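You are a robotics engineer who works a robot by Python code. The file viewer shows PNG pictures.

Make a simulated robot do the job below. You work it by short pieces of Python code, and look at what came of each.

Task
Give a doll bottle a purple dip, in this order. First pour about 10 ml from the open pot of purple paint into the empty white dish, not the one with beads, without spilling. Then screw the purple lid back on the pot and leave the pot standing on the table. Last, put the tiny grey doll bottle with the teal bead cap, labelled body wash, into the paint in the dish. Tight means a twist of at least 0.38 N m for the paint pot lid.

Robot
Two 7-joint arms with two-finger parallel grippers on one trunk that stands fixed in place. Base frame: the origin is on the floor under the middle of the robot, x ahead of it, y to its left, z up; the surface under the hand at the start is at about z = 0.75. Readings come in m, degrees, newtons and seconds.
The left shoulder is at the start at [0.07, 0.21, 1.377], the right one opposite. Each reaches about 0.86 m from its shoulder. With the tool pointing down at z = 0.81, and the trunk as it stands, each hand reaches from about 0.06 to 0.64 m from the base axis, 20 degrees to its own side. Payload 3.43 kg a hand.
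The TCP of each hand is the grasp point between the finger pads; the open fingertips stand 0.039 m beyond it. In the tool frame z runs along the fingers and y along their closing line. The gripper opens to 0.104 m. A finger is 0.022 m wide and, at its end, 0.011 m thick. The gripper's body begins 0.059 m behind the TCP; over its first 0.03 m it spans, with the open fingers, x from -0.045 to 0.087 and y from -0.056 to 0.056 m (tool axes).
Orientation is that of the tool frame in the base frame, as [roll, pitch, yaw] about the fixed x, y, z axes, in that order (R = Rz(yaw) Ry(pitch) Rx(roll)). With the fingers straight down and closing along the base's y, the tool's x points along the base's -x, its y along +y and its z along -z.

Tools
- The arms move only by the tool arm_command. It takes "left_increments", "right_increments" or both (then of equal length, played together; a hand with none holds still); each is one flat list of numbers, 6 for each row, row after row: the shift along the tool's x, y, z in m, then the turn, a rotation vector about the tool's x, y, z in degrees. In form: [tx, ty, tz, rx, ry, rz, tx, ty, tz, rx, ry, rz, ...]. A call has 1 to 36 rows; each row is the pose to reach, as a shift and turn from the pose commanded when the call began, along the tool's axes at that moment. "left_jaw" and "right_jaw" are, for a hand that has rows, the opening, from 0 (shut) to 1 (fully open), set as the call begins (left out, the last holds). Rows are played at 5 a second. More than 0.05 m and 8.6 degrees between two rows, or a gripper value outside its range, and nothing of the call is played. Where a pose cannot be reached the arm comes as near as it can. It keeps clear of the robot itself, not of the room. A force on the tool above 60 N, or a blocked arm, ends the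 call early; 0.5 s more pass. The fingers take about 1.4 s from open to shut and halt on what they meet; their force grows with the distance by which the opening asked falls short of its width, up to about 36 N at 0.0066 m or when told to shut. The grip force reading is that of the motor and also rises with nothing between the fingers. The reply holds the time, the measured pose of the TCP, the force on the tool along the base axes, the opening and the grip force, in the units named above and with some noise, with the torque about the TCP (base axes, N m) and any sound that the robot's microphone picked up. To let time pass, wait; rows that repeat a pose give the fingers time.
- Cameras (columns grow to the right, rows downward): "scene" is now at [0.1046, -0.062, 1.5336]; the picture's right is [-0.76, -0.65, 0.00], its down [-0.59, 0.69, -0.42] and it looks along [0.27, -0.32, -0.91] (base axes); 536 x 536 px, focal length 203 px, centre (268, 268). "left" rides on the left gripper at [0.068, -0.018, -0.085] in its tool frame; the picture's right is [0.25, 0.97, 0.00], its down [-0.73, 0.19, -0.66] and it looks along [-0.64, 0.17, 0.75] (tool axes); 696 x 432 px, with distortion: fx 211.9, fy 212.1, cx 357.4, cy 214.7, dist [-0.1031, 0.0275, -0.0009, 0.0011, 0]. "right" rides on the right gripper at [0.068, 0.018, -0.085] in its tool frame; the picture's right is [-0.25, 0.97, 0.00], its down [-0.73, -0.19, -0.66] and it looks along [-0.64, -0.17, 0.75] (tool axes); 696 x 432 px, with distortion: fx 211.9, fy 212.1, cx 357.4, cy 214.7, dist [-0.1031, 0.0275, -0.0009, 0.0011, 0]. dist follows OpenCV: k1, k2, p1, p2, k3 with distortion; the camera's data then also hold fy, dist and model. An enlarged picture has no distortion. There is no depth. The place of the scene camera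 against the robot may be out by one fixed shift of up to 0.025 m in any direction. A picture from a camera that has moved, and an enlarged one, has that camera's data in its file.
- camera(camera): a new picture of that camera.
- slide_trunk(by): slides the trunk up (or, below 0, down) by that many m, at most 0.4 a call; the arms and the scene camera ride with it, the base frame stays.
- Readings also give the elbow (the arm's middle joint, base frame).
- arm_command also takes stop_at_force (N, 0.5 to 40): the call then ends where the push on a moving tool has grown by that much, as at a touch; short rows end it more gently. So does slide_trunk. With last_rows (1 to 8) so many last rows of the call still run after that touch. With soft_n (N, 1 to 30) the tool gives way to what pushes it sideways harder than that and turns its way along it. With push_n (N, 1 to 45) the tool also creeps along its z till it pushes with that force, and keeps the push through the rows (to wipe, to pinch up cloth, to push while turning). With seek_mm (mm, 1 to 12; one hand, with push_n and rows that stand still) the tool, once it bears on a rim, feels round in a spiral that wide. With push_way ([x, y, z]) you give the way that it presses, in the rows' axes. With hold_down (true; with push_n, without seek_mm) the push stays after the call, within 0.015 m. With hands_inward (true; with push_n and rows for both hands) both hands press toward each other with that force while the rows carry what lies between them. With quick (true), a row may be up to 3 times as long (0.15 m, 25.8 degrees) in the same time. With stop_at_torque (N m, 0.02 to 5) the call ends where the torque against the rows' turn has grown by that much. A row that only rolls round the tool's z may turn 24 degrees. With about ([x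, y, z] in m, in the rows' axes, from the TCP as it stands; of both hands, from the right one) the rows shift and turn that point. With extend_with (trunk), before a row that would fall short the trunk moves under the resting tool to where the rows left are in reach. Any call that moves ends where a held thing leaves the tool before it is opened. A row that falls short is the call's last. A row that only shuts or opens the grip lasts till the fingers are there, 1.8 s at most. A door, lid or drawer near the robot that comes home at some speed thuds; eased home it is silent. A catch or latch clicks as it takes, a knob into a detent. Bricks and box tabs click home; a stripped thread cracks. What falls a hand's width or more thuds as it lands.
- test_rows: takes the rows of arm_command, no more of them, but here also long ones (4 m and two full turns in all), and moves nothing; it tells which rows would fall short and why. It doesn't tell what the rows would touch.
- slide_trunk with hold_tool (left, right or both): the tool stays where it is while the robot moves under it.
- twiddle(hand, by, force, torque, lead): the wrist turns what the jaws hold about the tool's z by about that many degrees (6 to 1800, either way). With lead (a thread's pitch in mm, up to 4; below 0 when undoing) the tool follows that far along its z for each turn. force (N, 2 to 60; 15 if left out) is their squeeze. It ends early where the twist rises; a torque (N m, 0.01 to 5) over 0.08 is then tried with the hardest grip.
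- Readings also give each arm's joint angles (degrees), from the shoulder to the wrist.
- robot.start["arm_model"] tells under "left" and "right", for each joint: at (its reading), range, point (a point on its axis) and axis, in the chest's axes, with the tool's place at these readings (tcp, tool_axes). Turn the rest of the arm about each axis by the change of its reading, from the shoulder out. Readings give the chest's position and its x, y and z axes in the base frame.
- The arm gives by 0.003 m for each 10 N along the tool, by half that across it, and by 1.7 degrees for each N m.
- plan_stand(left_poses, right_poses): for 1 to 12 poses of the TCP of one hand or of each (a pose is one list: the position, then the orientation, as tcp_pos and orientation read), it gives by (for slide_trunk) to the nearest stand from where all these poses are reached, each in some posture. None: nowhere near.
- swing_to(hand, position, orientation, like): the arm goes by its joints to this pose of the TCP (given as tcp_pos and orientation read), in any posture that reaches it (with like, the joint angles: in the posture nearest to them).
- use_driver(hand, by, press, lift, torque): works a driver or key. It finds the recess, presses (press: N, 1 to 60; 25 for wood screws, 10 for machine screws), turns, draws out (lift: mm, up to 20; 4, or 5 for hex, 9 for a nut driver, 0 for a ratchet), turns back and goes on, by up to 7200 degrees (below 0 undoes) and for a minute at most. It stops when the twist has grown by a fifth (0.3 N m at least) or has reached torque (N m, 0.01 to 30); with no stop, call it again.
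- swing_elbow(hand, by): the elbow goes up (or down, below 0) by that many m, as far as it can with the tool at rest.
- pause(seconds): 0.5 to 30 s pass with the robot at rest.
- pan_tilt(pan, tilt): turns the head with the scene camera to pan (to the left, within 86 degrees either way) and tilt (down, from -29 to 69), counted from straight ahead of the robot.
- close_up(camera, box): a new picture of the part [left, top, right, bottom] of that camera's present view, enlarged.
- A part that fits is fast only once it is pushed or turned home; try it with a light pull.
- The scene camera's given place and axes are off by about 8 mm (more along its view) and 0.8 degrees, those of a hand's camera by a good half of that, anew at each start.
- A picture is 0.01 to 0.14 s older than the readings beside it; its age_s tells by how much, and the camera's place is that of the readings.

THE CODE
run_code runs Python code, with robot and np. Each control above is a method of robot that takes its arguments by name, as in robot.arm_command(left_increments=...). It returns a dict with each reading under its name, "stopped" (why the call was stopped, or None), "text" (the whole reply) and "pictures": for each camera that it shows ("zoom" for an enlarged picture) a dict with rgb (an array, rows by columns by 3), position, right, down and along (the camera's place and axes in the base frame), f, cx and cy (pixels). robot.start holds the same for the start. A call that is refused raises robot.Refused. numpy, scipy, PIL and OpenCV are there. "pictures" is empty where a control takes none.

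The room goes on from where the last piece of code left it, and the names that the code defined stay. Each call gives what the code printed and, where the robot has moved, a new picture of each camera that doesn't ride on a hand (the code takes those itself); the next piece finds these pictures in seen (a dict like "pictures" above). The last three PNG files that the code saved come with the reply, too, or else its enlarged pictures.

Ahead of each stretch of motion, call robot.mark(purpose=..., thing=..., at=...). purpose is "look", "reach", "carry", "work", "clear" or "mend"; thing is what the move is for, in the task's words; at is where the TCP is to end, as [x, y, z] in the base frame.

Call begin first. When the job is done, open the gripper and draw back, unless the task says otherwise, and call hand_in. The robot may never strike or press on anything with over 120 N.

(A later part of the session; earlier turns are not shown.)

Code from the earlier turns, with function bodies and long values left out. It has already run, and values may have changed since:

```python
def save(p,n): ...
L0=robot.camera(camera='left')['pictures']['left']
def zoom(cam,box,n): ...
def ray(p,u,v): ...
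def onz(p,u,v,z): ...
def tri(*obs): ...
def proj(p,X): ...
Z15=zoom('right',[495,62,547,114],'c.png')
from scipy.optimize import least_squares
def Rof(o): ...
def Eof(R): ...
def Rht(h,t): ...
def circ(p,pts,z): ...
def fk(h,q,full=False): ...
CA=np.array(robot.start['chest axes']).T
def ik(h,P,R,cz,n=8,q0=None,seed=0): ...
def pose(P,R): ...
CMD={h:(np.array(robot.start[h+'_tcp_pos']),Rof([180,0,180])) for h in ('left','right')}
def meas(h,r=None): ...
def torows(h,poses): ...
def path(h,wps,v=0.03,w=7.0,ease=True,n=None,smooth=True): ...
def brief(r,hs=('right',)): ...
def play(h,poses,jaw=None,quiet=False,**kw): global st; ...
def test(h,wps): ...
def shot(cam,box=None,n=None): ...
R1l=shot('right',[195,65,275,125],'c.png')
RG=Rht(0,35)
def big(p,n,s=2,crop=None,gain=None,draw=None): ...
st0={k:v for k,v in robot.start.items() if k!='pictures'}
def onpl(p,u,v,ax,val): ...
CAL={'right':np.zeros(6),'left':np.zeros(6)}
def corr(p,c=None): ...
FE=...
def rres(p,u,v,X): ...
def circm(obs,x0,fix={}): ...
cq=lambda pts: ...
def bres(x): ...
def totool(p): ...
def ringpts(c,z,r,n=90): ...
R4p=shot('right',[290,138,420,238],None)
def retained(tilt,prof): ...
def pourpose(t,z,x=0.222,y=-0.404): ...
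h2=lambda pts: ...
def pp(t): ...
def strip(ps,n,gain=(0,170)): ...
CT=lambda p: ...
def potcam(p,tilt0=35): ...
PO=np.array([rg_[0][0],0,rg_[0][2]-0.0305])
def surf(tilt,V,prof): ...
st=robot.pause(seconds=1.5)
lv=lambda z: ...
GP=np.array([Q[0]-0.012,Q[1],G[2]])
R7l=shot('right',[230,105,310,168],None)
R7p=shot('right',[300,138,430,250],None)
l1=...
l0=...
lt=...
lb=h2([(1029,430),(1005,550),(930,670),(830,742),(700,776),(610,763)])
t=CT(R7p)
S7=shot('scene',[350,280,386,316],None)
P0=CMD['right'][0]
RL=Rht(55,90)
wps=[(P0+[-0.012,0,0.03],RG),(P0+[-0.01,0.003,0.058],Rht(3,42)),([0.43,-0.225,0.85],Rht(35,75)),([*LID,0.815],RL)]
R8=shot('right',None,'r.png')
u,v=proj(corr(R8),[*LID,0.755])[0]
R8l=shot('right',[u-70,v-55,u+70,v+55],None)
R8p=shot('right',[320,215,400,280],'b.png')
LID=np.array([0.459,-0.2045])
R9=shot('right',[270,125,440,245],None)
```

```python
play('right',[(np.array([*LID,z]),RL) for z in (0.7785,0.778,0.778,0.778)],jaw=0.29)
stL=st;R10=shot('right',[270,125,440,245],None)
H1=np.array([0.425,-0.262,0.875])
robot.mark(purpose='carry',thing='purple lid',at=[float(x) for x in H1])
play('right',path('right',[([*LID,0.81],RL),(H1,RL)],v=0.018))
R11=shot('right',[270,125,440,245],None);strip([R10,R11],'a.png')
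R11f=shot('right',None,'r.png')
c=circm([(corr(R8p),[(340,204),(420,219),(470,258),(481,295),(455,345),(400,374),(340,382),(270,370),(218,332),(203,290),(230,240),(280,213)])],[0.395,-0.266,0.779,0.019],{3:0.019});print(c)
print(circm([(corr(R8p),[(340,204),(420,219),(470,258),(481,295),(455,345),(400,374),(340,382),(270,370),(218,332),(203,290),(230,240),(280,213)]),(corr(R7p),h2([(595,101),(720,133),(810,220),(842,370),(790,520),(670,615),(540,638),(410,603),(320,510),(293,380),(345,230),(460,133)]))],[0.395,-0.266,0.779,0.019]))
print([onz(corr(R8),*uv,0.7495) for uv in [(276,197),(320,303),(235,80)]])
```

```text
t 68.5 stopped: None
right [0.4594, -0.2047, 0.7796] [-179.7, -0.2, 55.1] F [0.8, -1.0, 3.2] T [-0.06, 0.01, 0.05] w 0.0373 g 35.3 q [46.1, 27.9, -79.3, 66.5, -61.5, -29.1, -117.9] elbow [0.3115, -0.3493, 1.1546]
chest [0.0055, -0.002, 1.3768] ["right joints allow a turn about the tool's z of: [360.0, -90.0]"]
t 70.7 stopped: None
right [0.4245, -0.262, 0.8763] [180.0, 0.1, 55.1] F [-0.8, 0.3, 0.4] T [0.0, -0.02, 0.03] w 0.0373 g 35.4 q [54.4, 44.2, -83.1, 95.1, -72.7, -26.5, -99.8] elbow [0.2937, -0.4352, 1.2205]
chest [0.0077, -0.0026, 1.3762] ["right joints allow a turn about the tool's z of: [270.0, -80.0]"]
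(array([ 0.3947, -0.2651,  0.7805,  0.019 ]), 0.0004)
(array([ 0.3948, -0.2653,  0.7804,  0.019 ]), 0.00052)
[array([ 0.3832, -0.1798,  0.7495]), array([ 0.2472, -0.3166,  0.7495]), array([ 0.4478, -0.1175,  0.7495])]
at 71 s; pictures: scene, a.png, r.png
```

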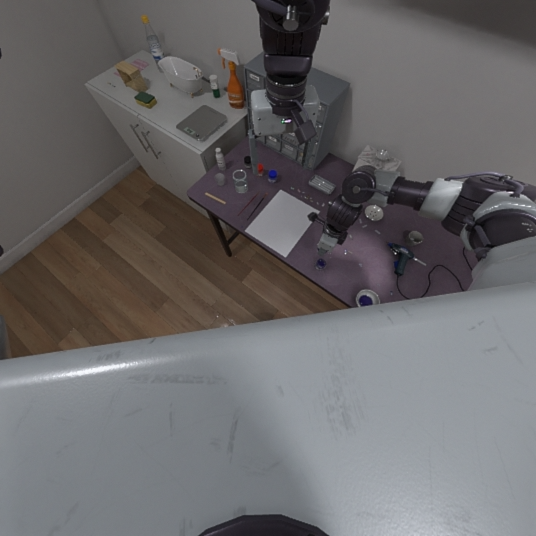

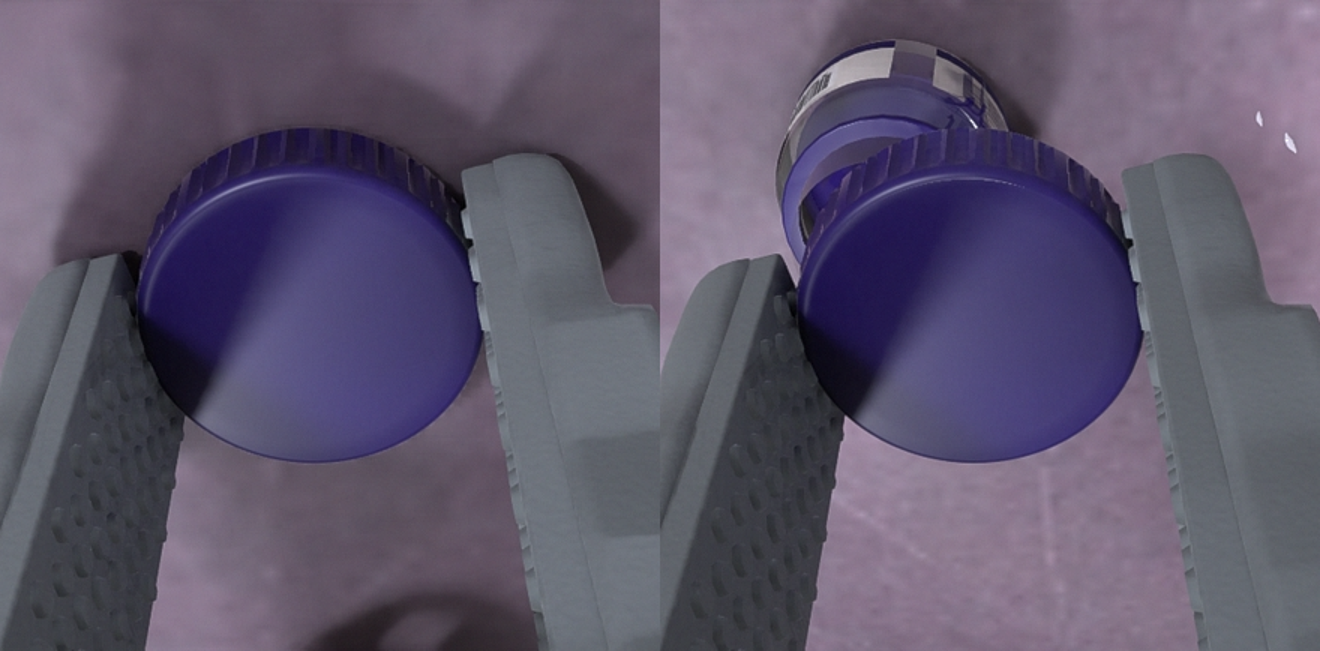

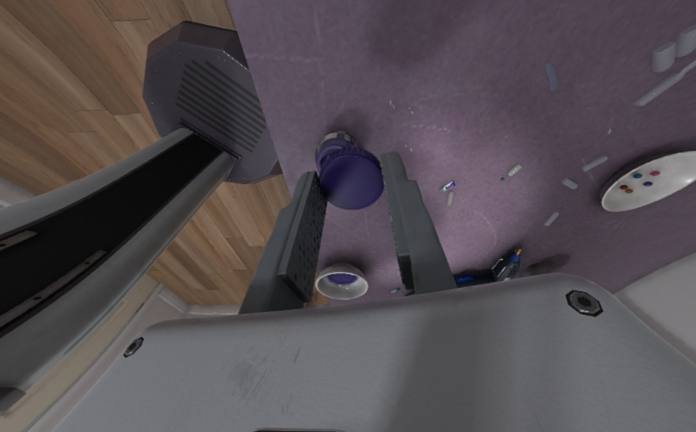

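```python
Q=np.array([0.3948,-0.2653,0.7655]);RH=Rht(-50,8);HG=Q-0.017*RH[:,2]
q0=np.array([25,-4,-106,80,42,-15,-150.])
for cz in (1.26,1.23,1.2,1.177): print(cz,ik('left',HG,RH,cz,n=1,q0=q0),ik('right',[Q[0],Q[1],0.812],Rht(55,90),cz,n=1,q0=np.array(st['right_joint angles'])),ik('right',H1,Rht(55,90),cz,n=1,q0=np.array(st['right_joint angles']))[1:])
B1=np.array([0.335,-0.135,0.80+0.18]);RB1=Rht(-55,8)
qb=ik('left',B1,RB1,1.3765,n=1,q0=q0);print(qb)
qa=np.array(st['left_joint angles']);C=np.array([0.0054,-0.0045,1.3765])
for s in np.linspace(0,1,9):
    T,RT,pts=fk('left',qa+(qb[0]-qa)*s,True);print((CA@T+C).round(3),(CA@RT[:,2]).round(2),(CA@pts[5]+C).round(3))
```

```text
1.26 (array([  22.,   -6., -102.,   57.,   43.,   -4., -142.]), 0.0, 0.0) (array([  77.,   47., -112.,  111.,  -63.,  -19.,  -85.]), 0.0, 0.0) (0.0, 0.0)
1.23 (array([  25.,   -4., -104.,   67.,   43.,  -10., -144.]), 0.0, 0.0) (array([  83.,   48., -115.,  115.,  -64.,  -17.,  -81.]), 0.0, 0.0) (0.0, 0.0)
1.2 (array([  27.,   -2., -104.,   75.,   44.,  -16., -147.]), 0.0, 0.0) (array([  89.,   48., -117.,  119.,  -65.,  -13.,  -77.]), 0.0, 0.0) (0.0, 0.0)
1.177 (array([  29.,   -1., -105.,   81.,   45.,  -20., -149.]), 0.0, 0.0) (array([  94.,   48., -119.,  121.,  -66.,  -11.,  -75.]), 0.0, 0.0) (0.0, 0.0)
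(array([  24.,   21., -102.,  106.,   41.,  -15., -159.]), 0.0, 0.0)
[ 0.501 -0.096  1.203] [ 0. -0. -1.] [ 0.501 -0.096  1.402]
[ 0.456 -0.14   1.13 ] [-0.18 -0.23 -0.95] [ 0.493 -0.093  1.32 ]
[ 0.404 -0.183  1.086] [-0.33 -0.47 -0.82] [ 0.47  -0.089  1.248]
[ 0.358 -0.219  1.068] [-0.4  -0.69 -0.6 ] [ 0.438 -0.082  1.187]
[ 0.33  -0.243  1.066] [-0.36 -0.86 -0.36] [ 0.401 -0.07   1.137]
[ 0.321 -0.248  1.066] [-0.19 -0.97 -0.14] [ 0.36  -0.054  1.095]
[ 0.328 -0.231  1.055] [ 0.06 -1.   -0.02] [ 0.316 -0.032  1.06 ]
[ 0.336 -0.193  1.026] [ 0.33 -0.94 -0.02] [ 0.269 -0.005  1.03 ]
[ 0.331 -0.134  0.978] [ 0.57 -0.81 -0.14] [0.218 0.028 1.007]
at 71 s; pictures: none, as the robot has not moved
```

```python
wl=[([0.46,-0.06,1.14],Rht(255,80)),([0.39,-0.07,1.05],Rht(300,48)),(B1,RB1)]
test('left',wl)
for dz in (0.14,0.16,0.18):
    print(dz);test('left',wl+[(HG+[0,0,dz]-0.06*RH[:,2],RH),(HG+[0,0,dz],RH)])
```

```text
every row is in reach
0.14
every row is in reach
0.16
every row is in reach
0.18
every row is in reach
at 71 s; pictures: scene
```

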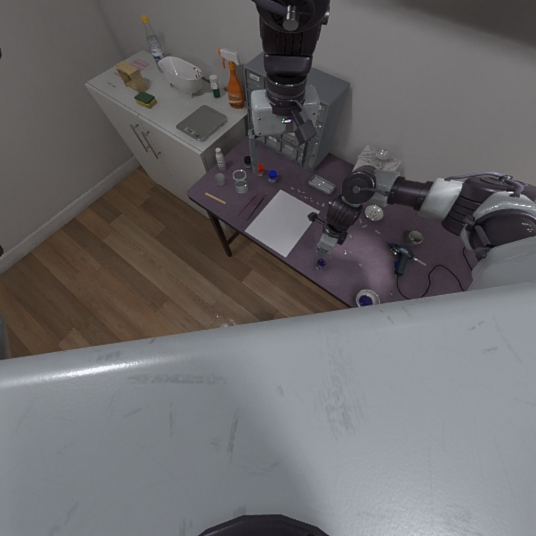

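```python
B1=np.array([0.33,-0.15,0.95]);wl[-1]=(B1,RB1)
L0['cam']='left';L0['st']=st0
Lo=shot('left',[130,110,540,320],None)
robot.mark(purpose='reach',thing='open pot of purple paint',at=[float(x) for x in HG])
play('left',path('left',wl,v=0.03,w=7.5),jaw=0.6)
assert not st['stopped']
L1=shot('left',None,'l1.png')
st=robot.slide_trunk(by=-0.15,hold_tool='right');brief(st,('left','right'))
L2=shot('left',None,'l2.png')
```

```text
t 77.1 stopped: None
left [0.3282, -0.1469, 0.9514] [179.6, -82.0, -54.7] F [0.4, 0.8, 0.9] T [-0.04, 0.0, 0.01] w 0.0619 g 0.0 q [30.5, 15.4, -116.1, 98.0, 52.7, -15.1, -152.3] elbow [0.2342, 0.2777, 1.0692]
chest [0.0038, -0.002, 1.3768] ["left joints allow a turn about the tool's z of: [30.0, -360.0]"]
t 79.9 stopped: None
left [0.3292, -0.1483, 0.8038] [179.6, -81.9, -54.8] F [-0.1, 0.7, 0.5] T [-0.01, 0.0, -0.03] w 0.0619 g 0.2 q [30.8, 15.2, -116.6, 97.9, 53.1, -15.2, -152.1] elbow [0.237, 0.2753, 0.9191]
right [0.4247, -0.2617, 0.8765] [-179.9, 0.1, 55.0] F [-0.5, -0.6, -0.3] T [-0.02, 0.03, -0.01] w 0.0373 g 34.1 q [79.8, 49.0, -92.1, 115.6, -84.1, -10.4, -78.8] elbow [0.3217, -0.455, 1.1794]
chest [0.0038, -0.001, 1.2288] []
at 80 s; pictures: scene, l1.png, l2.png
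```

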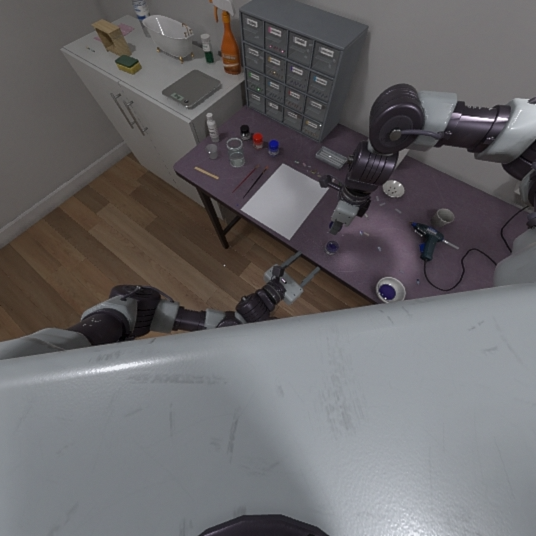

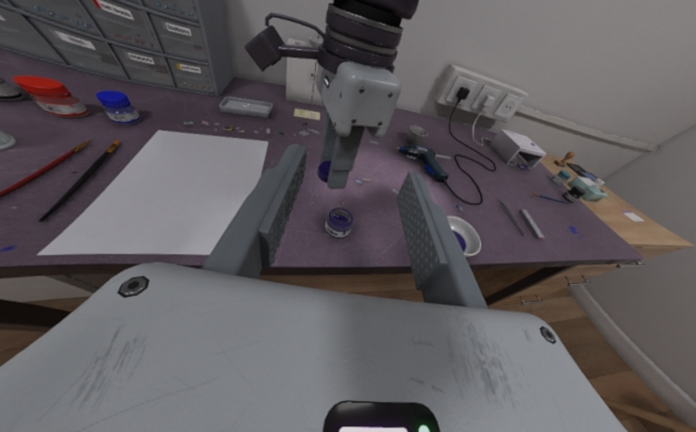

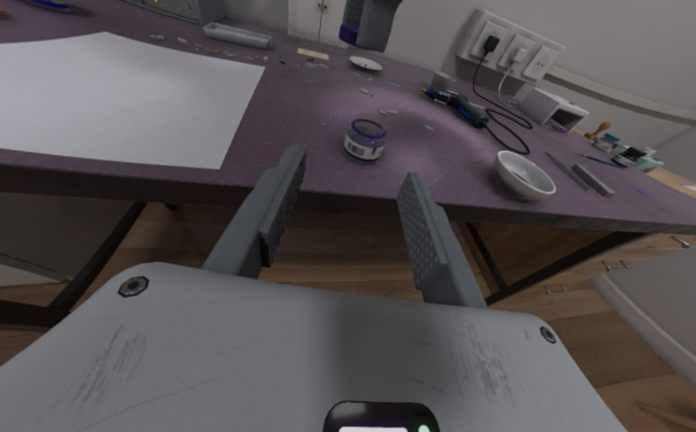

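```python
L2f=shot('left',[230,110,480,300],None);big(L2f,'a.png',2,None,(0,170))
big(Lo,'b.png',2,None,(0,170))
L2p=shot('left',[325,105,405,170],None);big(L2p,'c.png',2,None,(0,170))
```

```text
at 80 s; pictures: a.png, b.png, c.png
```

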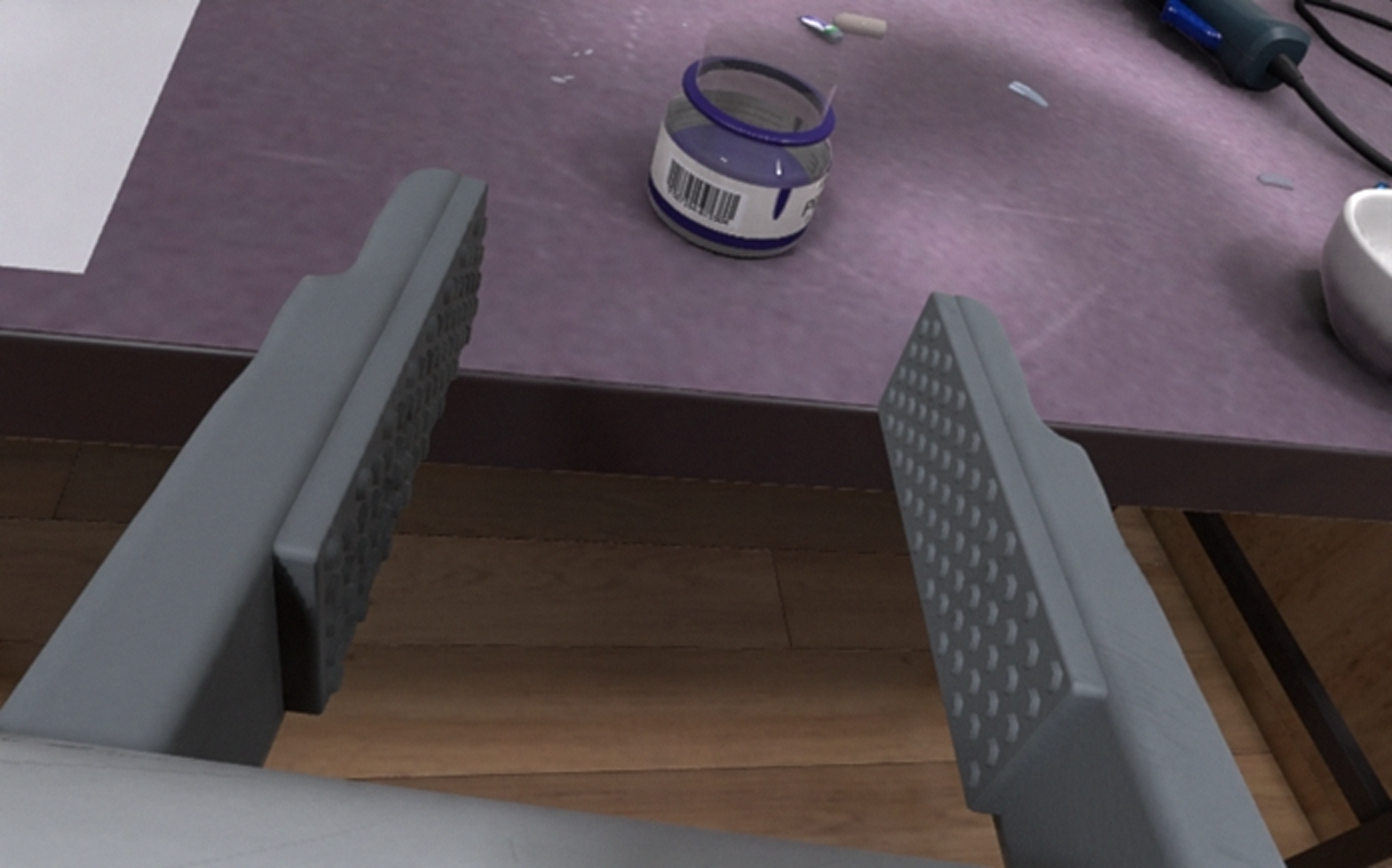

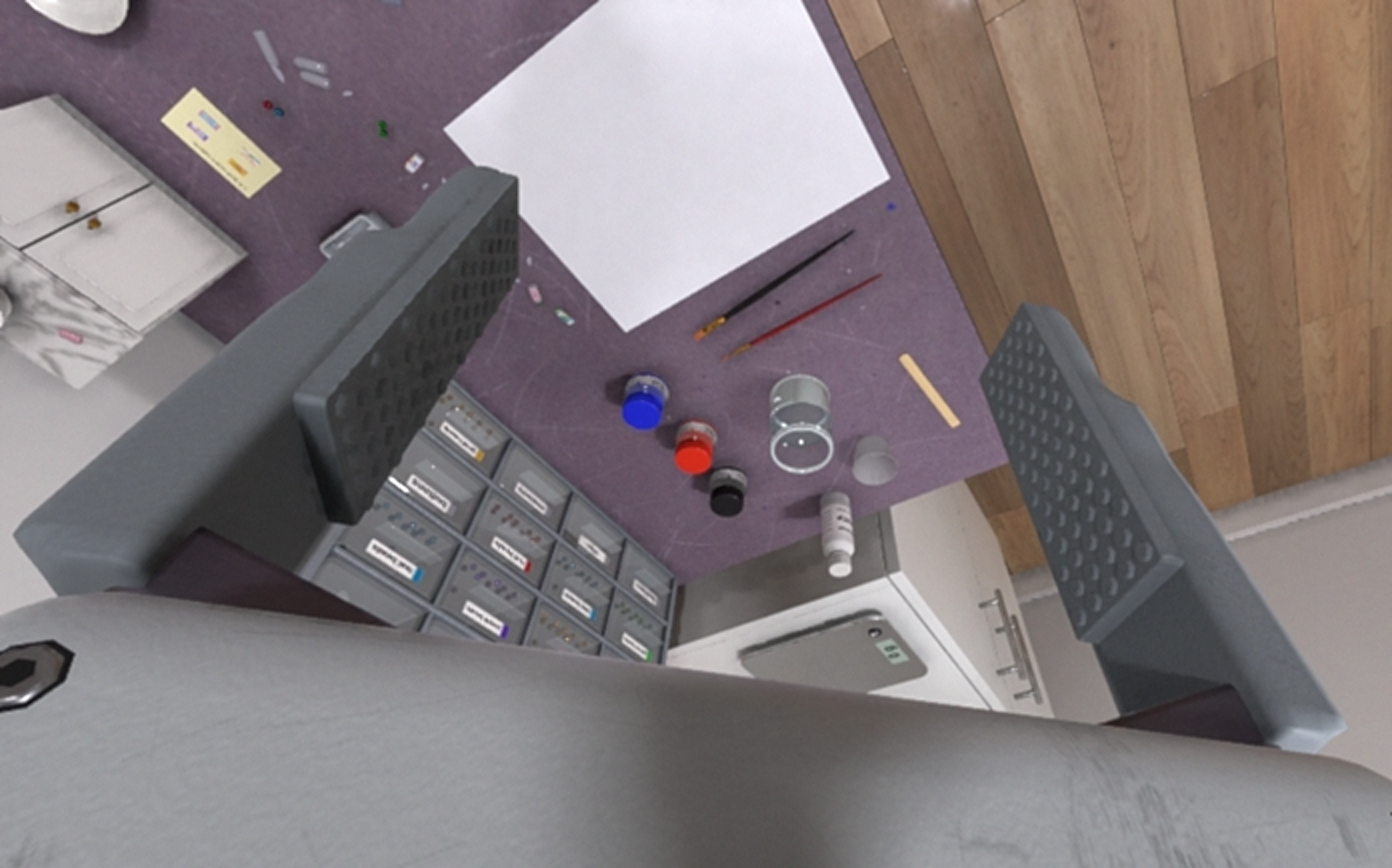

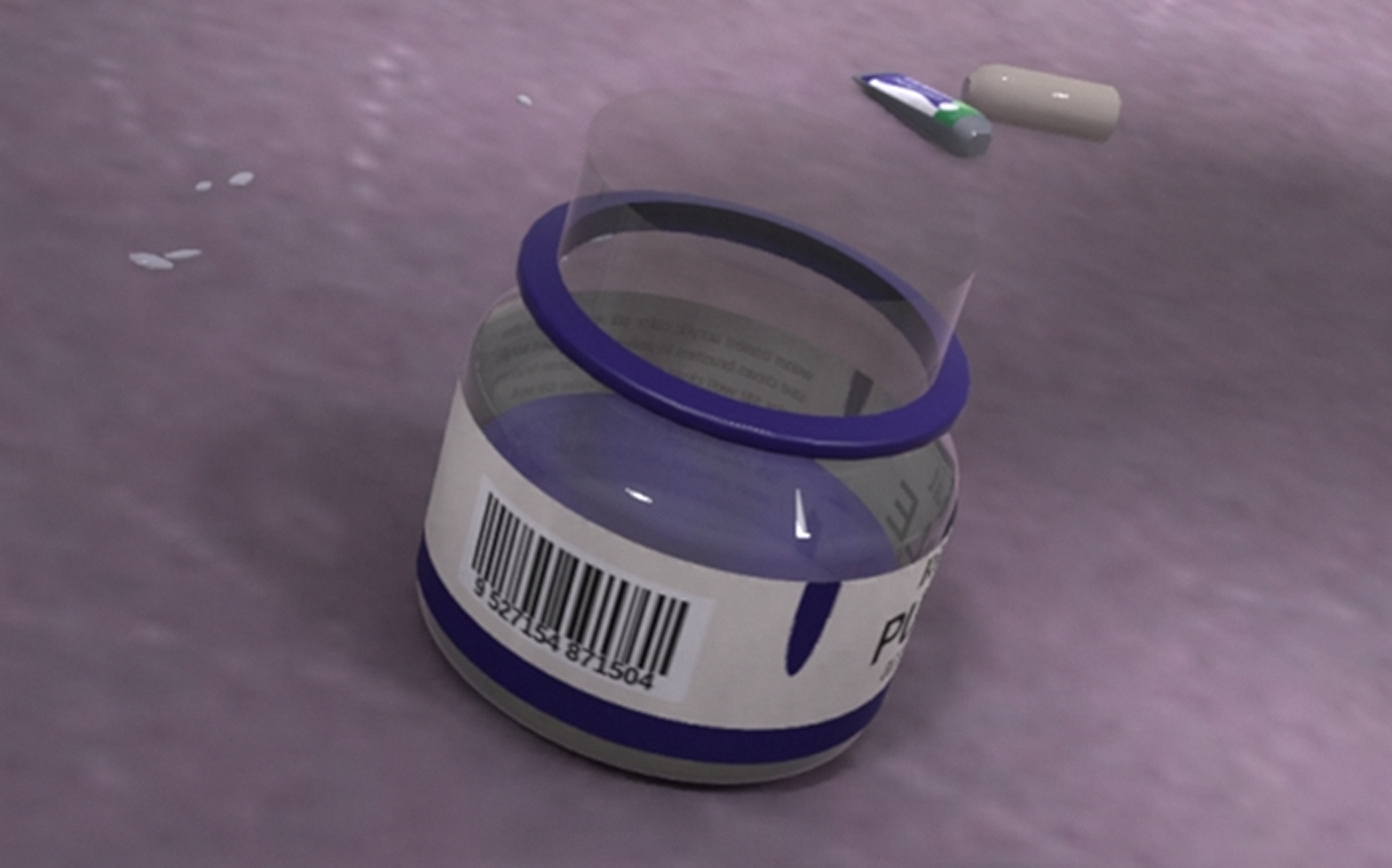

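```python
PL=[(totool(L2f),u/2,v/2,sx,sy,sz,0.0619) for u,v,sx,sy,sz in [(488,182,1,-1,1),(318,555,1,-1,-1),(322,714,-1,-1,-1),(934,292,1,1,1),(879,406,-1,1,1),(1072,692,1,1,-1),(968,808,-1,1,-1)]]+[(totool(Lo),u/2,v/2,sx,sy,sz,0.1038) for u,v,sx,sy,sz in [(519,178,1,-1,1),(518,278,-1,-1,1),(324,401,1,-1,-1),(354,524,-1,-1,-1),(1023,303,1,1,1),(980,378,-1,1,1),(1163,562,1,1,-1),(1078,640,-1,1,-1)]]
sp=lambda f:np.mean([onz(corr(p),u,v,0.7485) for p,u,v in f],0)+[0,0,0.001]
KN=[(L2p,524/2,100/2,sp(FE[0])),(L2p,242/2,179/2,sp(FE[1])),(L2p,151/2,262/2,sp(FE[5])),(L2f,84/2,273/2,sp(FE[7]))]
def lres(c):
    out=[c[:3]/0.005,c[3:]/0.009]
    for p,u,v,sx,sy,sz,w in PL: out.append(rres(corr(p,c),u,v,np.array([sx*0.0102,sy*(w/2+0.0002),(0.039 if sz>0 else -0.0293)+(-0.008 if w<0.1 else 0)]))/0.0004)
    for p,u,v,X in KN: out.append(rres(corr(p,c),u,v,X)/0.003)
    return np.concatenate(out)
f=least_squares(lres,np.zeros(6),x_scale=0.001);print(f.x,np.sqrt(np.mean(f.fun**2)),f.fun[-12:]*3);CAL['left']=f.x
lr=h2([(650,190),(780,215),(900,285),(968,370),(930,432),(830,445),(700,415),(580,350),(520,270),(560,207)])
print(circm([(corr(L2p),lr)],[0.395,-0.266,0.78,0.019],{3:0.019}),circm([(corr(L2p),lr)],[0.395,-0.266,0.78,0.019],{2:0.780}))
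print(circm([(corr(L2p),h2([(425,625),(480,695),(580,757),(710,784),(810,770),(865,732)]))],[0.395,-0.266,0.75,0.02],{0:0.3948,1:-0.2653}))
E=np.array([onz(corr(L2f),u/2,v/2,0.7495) for u,v in [(0,330),(600,381),(1390,452)]]);print(E,[(Q-e)@np.array([0.714,-0.70,0]) for e in E])
```

```text
[ 0.0025  0.0023  0.0026  0.0072 -0.0072 -0.0028] 0.5045625367005389 [ 0.4703  0.9276 -1.2809  0.4509  0.9594 -1.0236  0.5624  1.1293 -1.0075
  0.507   1.0731  0.1181]
(array([ 0.3961, -0.2688,  0.7805,  0.019 ]), 0.00068) (array([ 0.3966, -0.2698,  0.78  ,  0.0191]), 0.00068)
(array([ 0.3948, -0.2653,  0.7523,  0.0209]), 0.00074)
[[ 0.4462 -0.1186  0.7495]
 [ 0.3729 -0.1932  0.7495]
 [ 0.2224 -0.3443  0.7495]] [np.float64(0.065958446281422), np.float64(0.06609163610691868), np.float64(0.06784261264578371)]
at 80 s; pictures: none, as the robot has not moved
```

```python
CMD['left']=(B1+[0,0,-0.148],RB1)
Q=np.array([0.3955,-0.267,0.766]);RH=Rht(-48,8);HG=Q-0.017*RH[:,2]
wl=[(HG-0.06*RH[:,2]+[0,0,0.002],RH),(HG,RH)]
test('left',wl)
play('left',path('left',wl,v=0.016,w=4))
L3=shot('left',[270,110,470,270],None);big(L3,'a.png',2,None,(0,170))
R12=shot('right',[230,70,430,240],'b.png')
```

```text
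every row is in reach
t 82.2 stopped: None
left [0.3829, -0.252, 0.7686] [179.3, -82.2, -47.2] F [0.7, 0.5, 0.1] T [0.03, 0.0, -0.01] w 0.0619 g 0.0 q [25.7, -4.6, -107.4, 67.2, 48.1, -13.5, -143.3] elbow [0.2155, 0.1525, 0.9088]
chest [0.004, -0.0026, 1.2277] ["left joints allow a turn about the tool's z of: [50.0, -160.0]"]
at 82 s; pictures: scene, a.png, b.png
```

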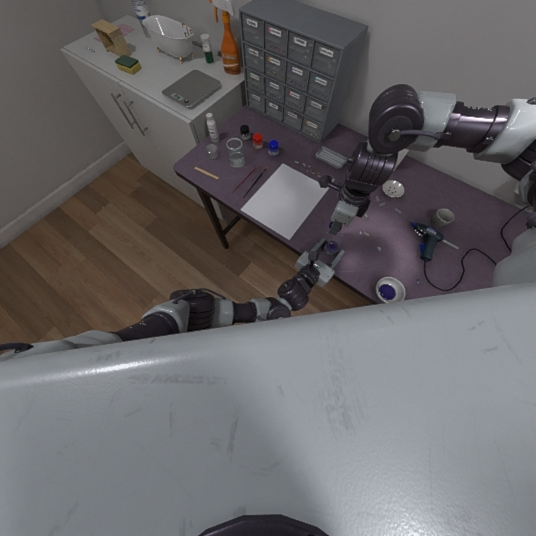

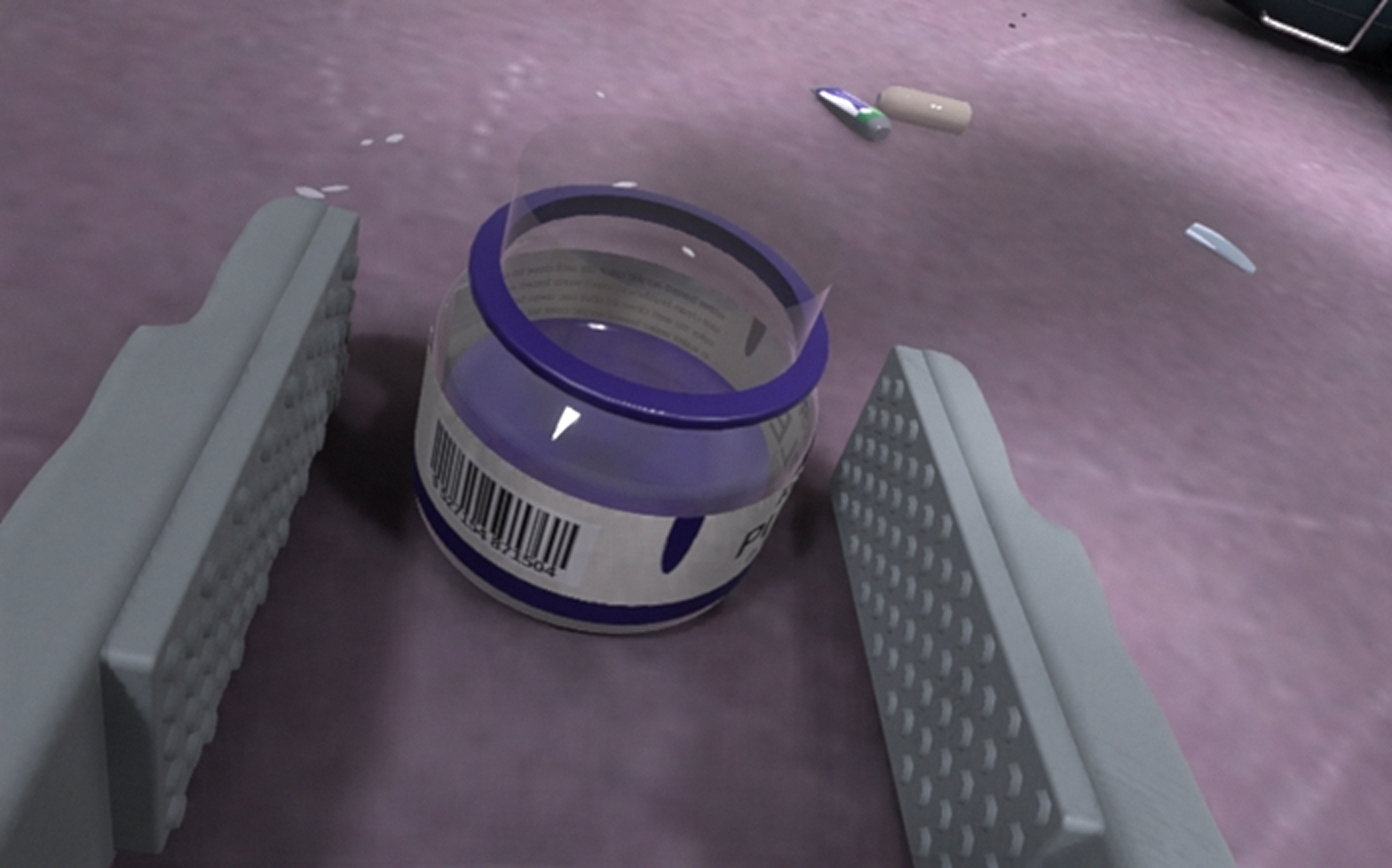

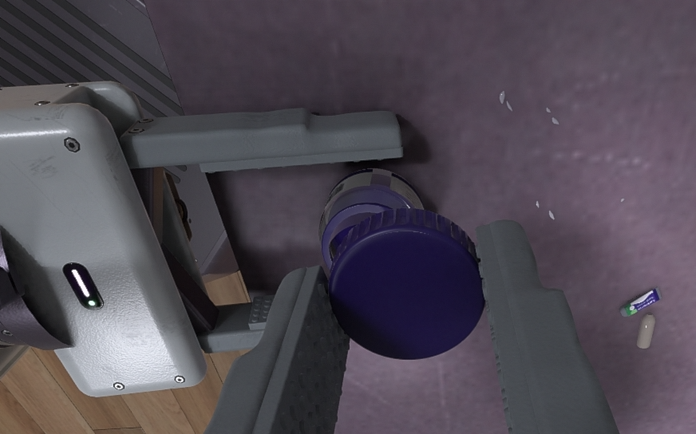

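```python
lr3=h2([(590,184),(700,208),(790,270),(829,345),(795,402),(710,419),(600,395),(510,340),(470,265),(505,203)])
print(circm([(potcam(L3,8),lr3)],[0.017,0,0.012,0.019],{3:0.019}))
print(circm([(potcam(L3,8),h2([(415,490),(450,560),(520,612),(610,634),(690,620),(740,585)]))],[0.017,0,-0.018,0.02],{3:0.0207}))
lt=[(130+(u-660)/1.5,v/1.5) for u,v in [(975,166),(1075,192),(1135,270),(1140,340),(1080,432),(975,463),(870,435),(800,330),(815,245),(880,187)]]
print(circm([(potcam(R11,90),lt)],[0,0,-0.02,0.0186],{3:0.0185}))
print(circm([(potcam(R11,90),[(130+(u-660)/1.5,v/1.5) for u,v in [(975,129),(1050,145),(1105,190),(890,146),(830,195)]])],[0,0,-0.03,0.0186],{3:0.0186,1:0}))
```

```text
(array([ 0.0216, -0.0003,  0.0125,  0.019 ]), 0.00048)
(array([ 0.0184, -0.0001, -0.0146,  0.0207]), 0.00018)
(array([-0.0001,  0.    , -0.0203,  0.0185]), 0.00039)
(array([ 0.0002,  0.    , -0.0279,  0.0186]), 0.00014)
at 82 s; pictures: none, as the robot has not moved
```

```python
fw=np.array([np.cos(np.radians(-48)),np.sin(np.radians(-48)),0])
HG=HG+0.004*fw+[0,0,-0.001]
play('left',[(HG,RH)]*6,jaw=0.3)
L4=shot('left',[270,110,470,270],None);big(L4,'a.png',2,None,(0,170))
QQ=np.array([0.3948,-0.2653])
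test('right',[([*QQ,0.84],RL),([*QQ,0.818],RL)]+[([*QQ,0.812],Rht(h,90)) for h in (55,0,-60,-120,-170)])
```

```text
t 83.7 stopped: None
left [0.3839, -0.255, 0.766] [179.1, -81.8, -47.2] F [-0.2, -0.1, 0.4] T [-0.04, -0.01, -0.01] w 0.0409 g 33.3 q [25.7, -5.1, -107.1, 66.2, 47.5, -13.4, -142.9] elbow [0.2134, 0.1507, 0.9075]
chest [0.0039, -0.0026, 1.2277] ["left joints allow a turn about the tool's z of: [60.0, -150.0]"]
right hand would fall short: row 7 (row 7: joint 3, 7 at its end (1 is at the shoulder); short by 0.002 m and 37.0 degrees; another posture of the arm reaches the last pose; with extend_with the robot looks for a place from which the rows are in reach)
at 84 s; pictures: scene, a.png
```

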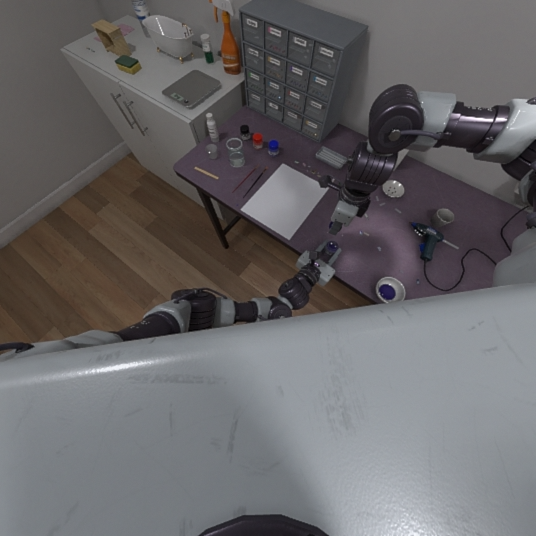

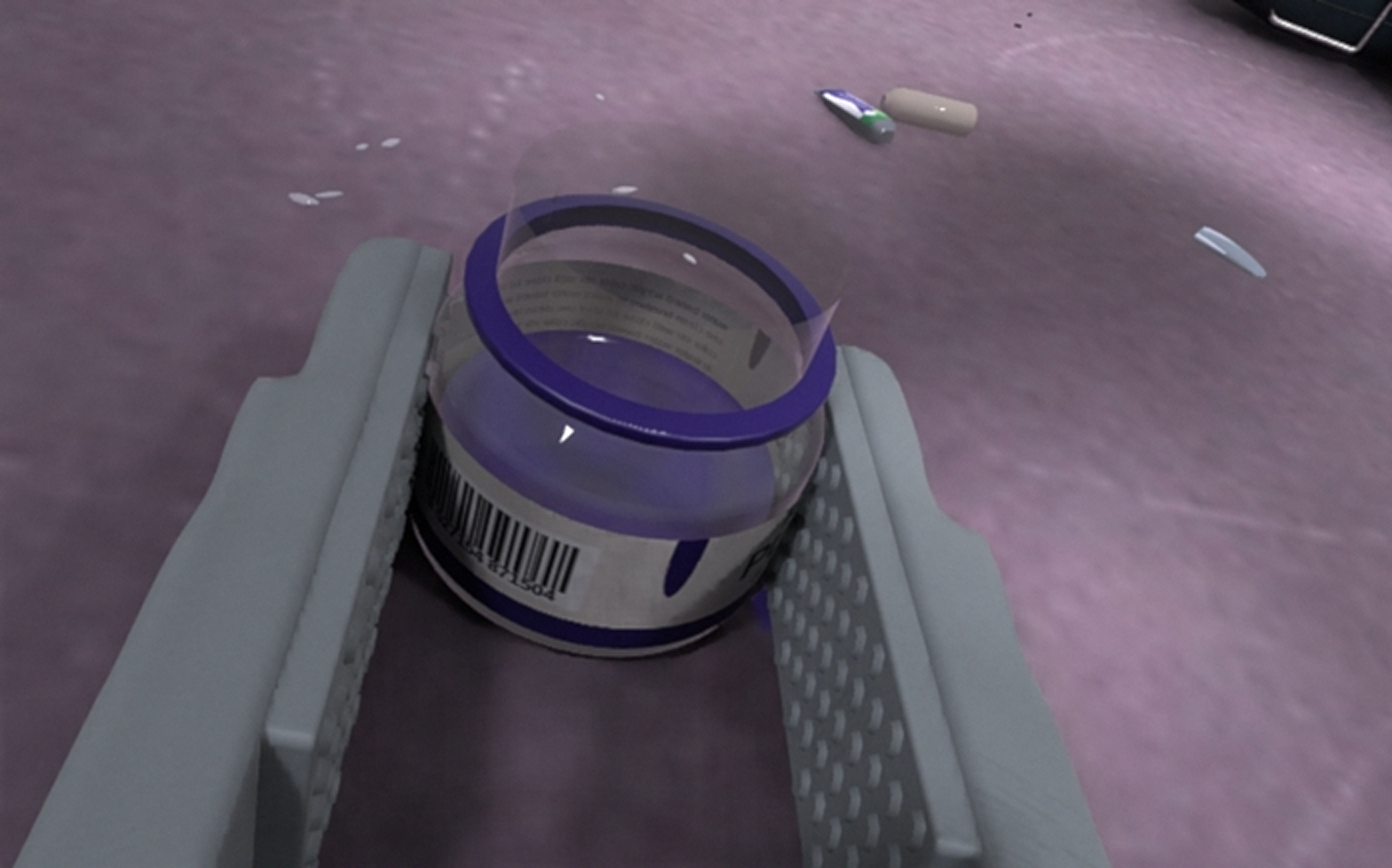

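```python
robot.mark(purpose='carry',thing='purple lid',at=[float(QQ[0]),float(QQ[1]),0.815])
play('right',path('right',[([QQ[0]+0.003,QQ[1],0.845],RL),([*QQ,0.825],RL)],v=0.012))
L5=shot('left',[290,85,450,235],None);big(L5,'a.png',2,None,(0,170))
R13=shot('right',[285,120,425,225],None);big(R13,'b.png',2,None,(0,170))
print(onz(corr(L4),762/2,605/2,0.7495))
```

```text
t 85.7 stopped: None
right [0.3935, -0.2654, 0.8258] [180.0, 0.1, 55.1] F [1.5, -0.1, 0.1] T [-0.01, -0.02, -0.01] w 0.0373 g 34.6 q [81.2, 49.5, -107.6, 117.7, -70.9, -16.4, -78.7] elbow [0.3194, -0.4604, 1.1818]
chest [0.0038, -0.0026, 1.2277] ["right joints allow a turn about the tool's z of: [250.0, -90.0]"]
[ 0.375  -0.2755  0.7495]
at 86 s; pictures: scene, a.png, b.png
```

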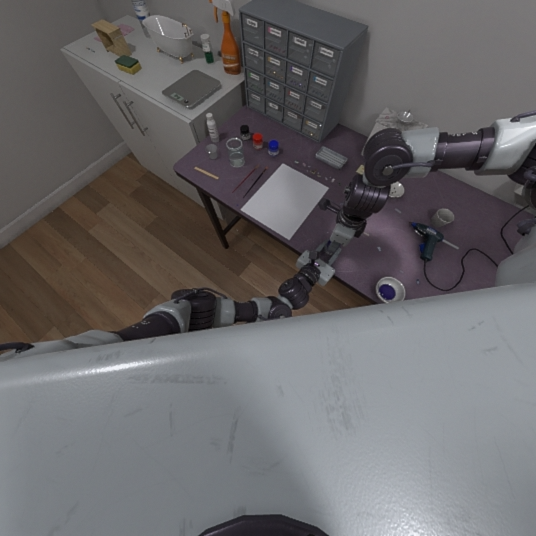

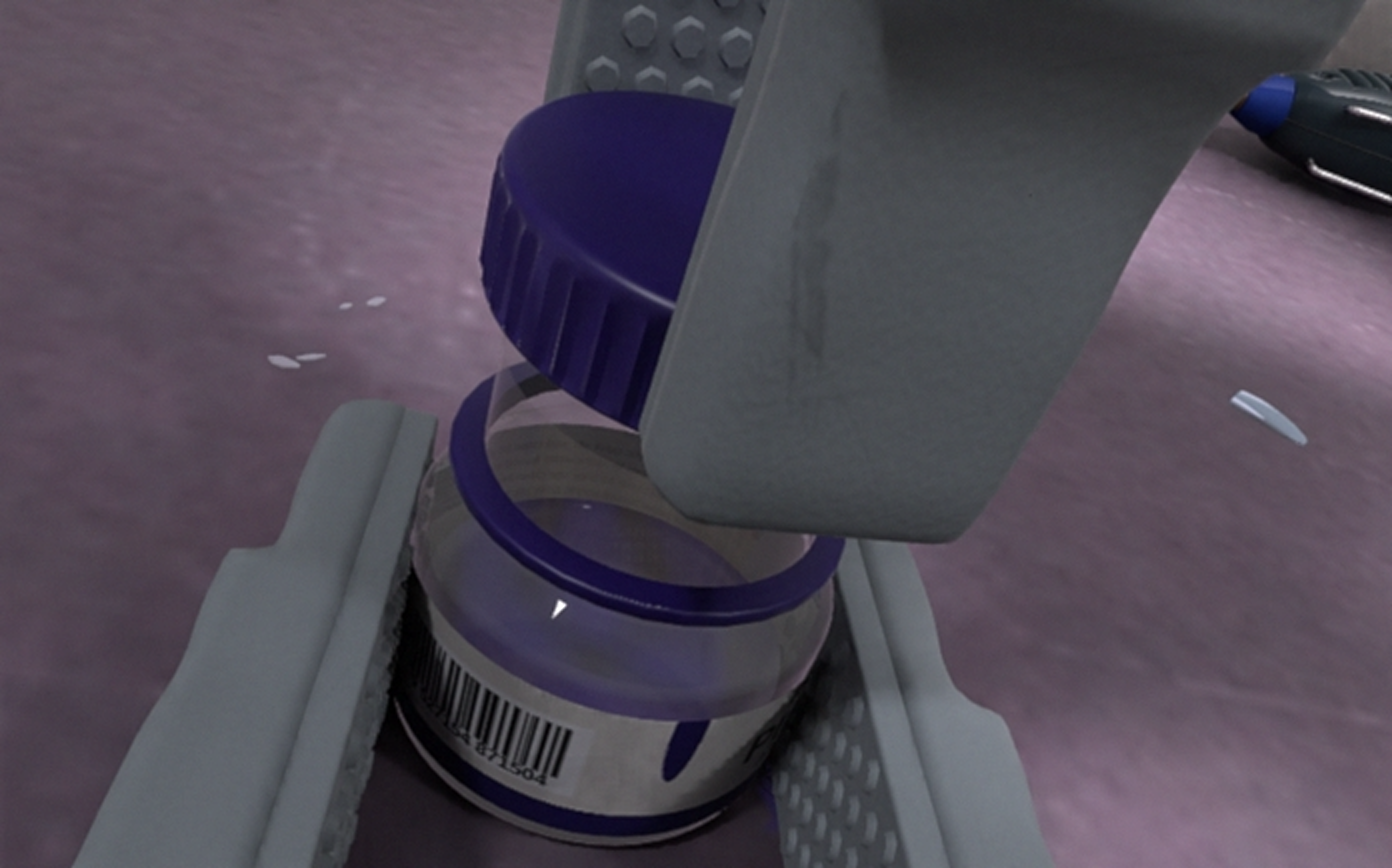

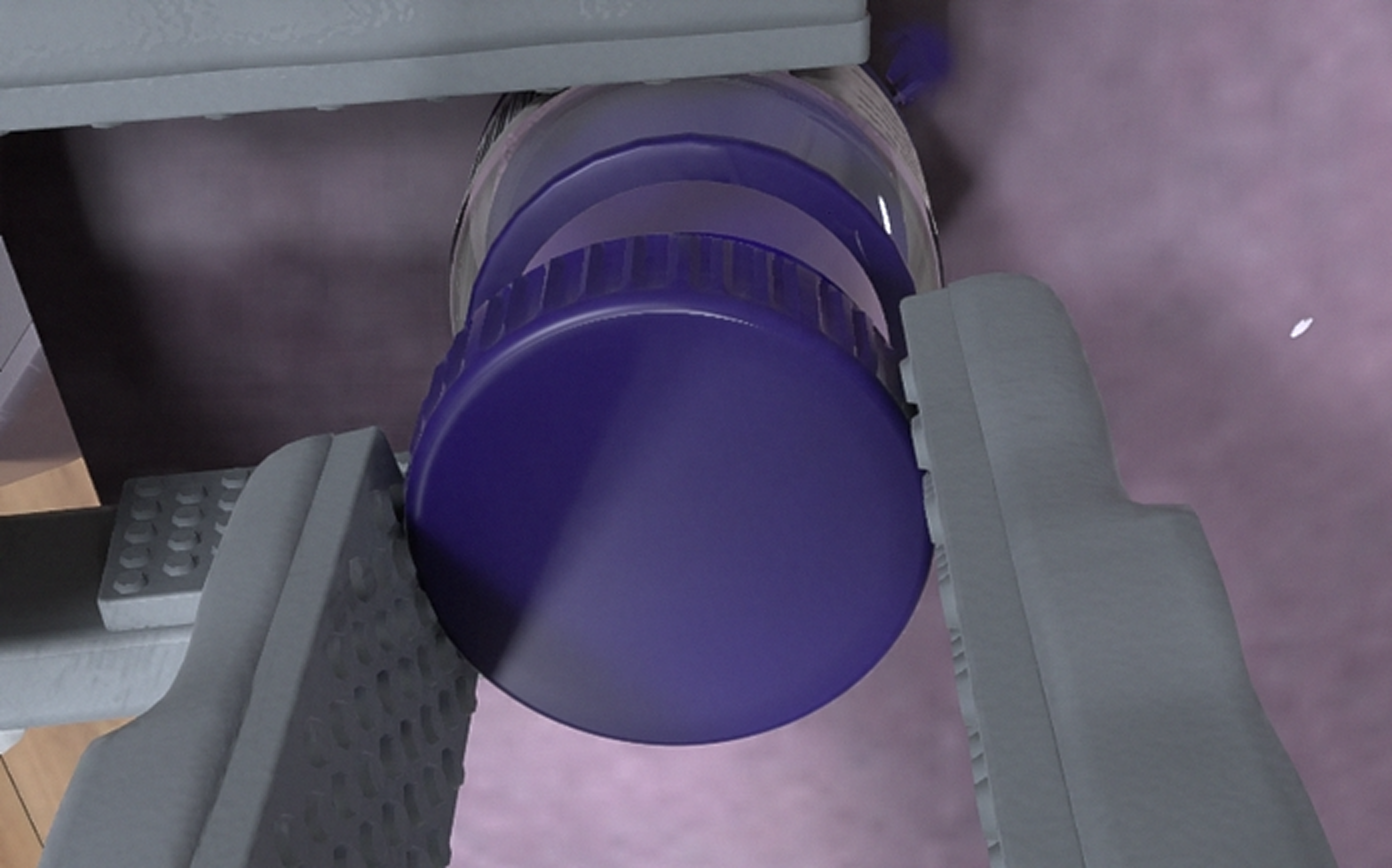

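```python
a=circm([(potcam(L5,8),h2([(520,362),(470,395),(450,445),(480,510),(560,575),(660,610),(750,614),(820,585),(843,545)]))],[0.018,0,0.014,0.019],{3:0.019});print('ring L',a)
b=circm([(potcam(L5,8),h2([(730,106),(620,90),(540,106),(503,150),(520,205),(590,268),(670,310)]))],[0.018,0,0.04,0.0185],{3:0.0185});print('lid L',b)
b=circm([(potcam(L5,8),h2([(730,106),(620,90),(540,106),(503,150),(520,205),(590,268),(670,310)]))],[0.018,0,0.04,0.0185],{0:a[0][0],3:0.0184});print('lid L',b)
b=circm([(potcam(L5,8),h2([(481,265),(495,315),(555,380),(638,430)]))],[0.018,0,0.03,0.0185],{0:a[0][0],3:0.0187});print('lidb L',b)
rr_=h2([(472,305),(510,220),(590,155),(690,134),(790,153),(870,215),(912,285)])
print('ring R',circm([(potcam(R13,90),rr_)],[0,0,-0.045,0.019],{3:0.019}),circm([(potcam(R13,90),rr_)],[0,0,-0.045,0.019],{0:0}))
print('ring in R',circm([(potcam(R13,90),h2([(527,268),(590,208),(690,180),(790,203),(860,265),(887,335)]))],[0,0,-0.045,0.016],{0:0}))
print('lid R',circm([(potcam(R13,90),h2([(407,520),(440,620),(540,710),(680,745),(820,705),(915,600),(900,420),(800,325),(660,291),(520,335),(435,420)]))],[0,0,-0.02,0.016],{0:0}))
```

```text
ring L (array([ 0.0172, -0.0003,  0.0139,  0.019 ]), 0.00017)
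lid L (array([ 0.0091, -0.0004,  0.0425,  0.0185]), 0.00022)
lid L (array([0.0172, 0.0005, 0.0393, 0.0184]), 0.0014)
lidb L (array([ 0.0172, -0.0004,  0.0294,  0.0187]), 0.00024)
ring R (array([-0.0023, -0.0008, -0.0513,  0.019 ]), 0.00014) (array([ 0.    , -0.0015, -0.0466,  0.0183]), 0.00013)
ring in R (array([ 0.    , -0.0016, -0.0446,  0.0156]), 2e-05)
lid R (array([ 0.    ,  0.    , -0.0201,  0.0182]), 0.00028)
at 86 s; pictures: none, as the robot has not moved
```

```python
QQ=QQ+[0.00115,-0.0007]
play('right',[(np.array([*QQ,z]),RL) for z in (0.8235,0.822,0.8205,0.819,0.818,0.817,0.816,0.815,0.814,0.813,0.812,0.811,0.810)],stop_at_force=4,quiet=True);brief(st,('left','right'))
L6=shot('left',[290,85,450,235],None);big(L6,'a.png',2,None,(0,170))
R14=shot('right',[285,120,425,225],None);big(R14,'b.png',2,None,(0,170))
S8=shot('scene',[280,190,390,300],'c.png')
```

```text
t 88.2 stopped: stopped in row 9 (right hand): the force on the tool changed by as much as was asked; the commanded pose now lies on the row's line, as far along as the tool got
left [0.386, -0.2542, 0.7664] [178.8, -81.9, -46.8] F [0.0, -0.8, 0.6] T [-0.02, -0.02, 0.06] w 0.0409 g 32.6 q [25.8, -5.1, -107.0, 66.1, 47.4, -13.2, -142.6] elbow [0.2126, 0.1488, 0.907]
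right [0.3954, -0.2647, 0.8168] [-179.9, 0.1, 55.1] F [-0.3, -0.2, -0.3] T [0.05, 0.03, -0.01] w 0.0373 g 35.5 q [79.9, 49.2, -107.7, 116.1, -69.8, -16.9, -80.1] elbow [0.3172, -0.4579, 1.1743]
chest [0.0038, -0.0026, 1.2277] ["right joints allow a turn about the tool's z of: [250.0, -90.0]", "stopped in row 9 (right hand): the force on the tool changed by as much as was asked; the commanded pose now lies on the row's line, as far along as the tool got"]
at 88 s; pictures: scene, a.png, b.png, c.png
```

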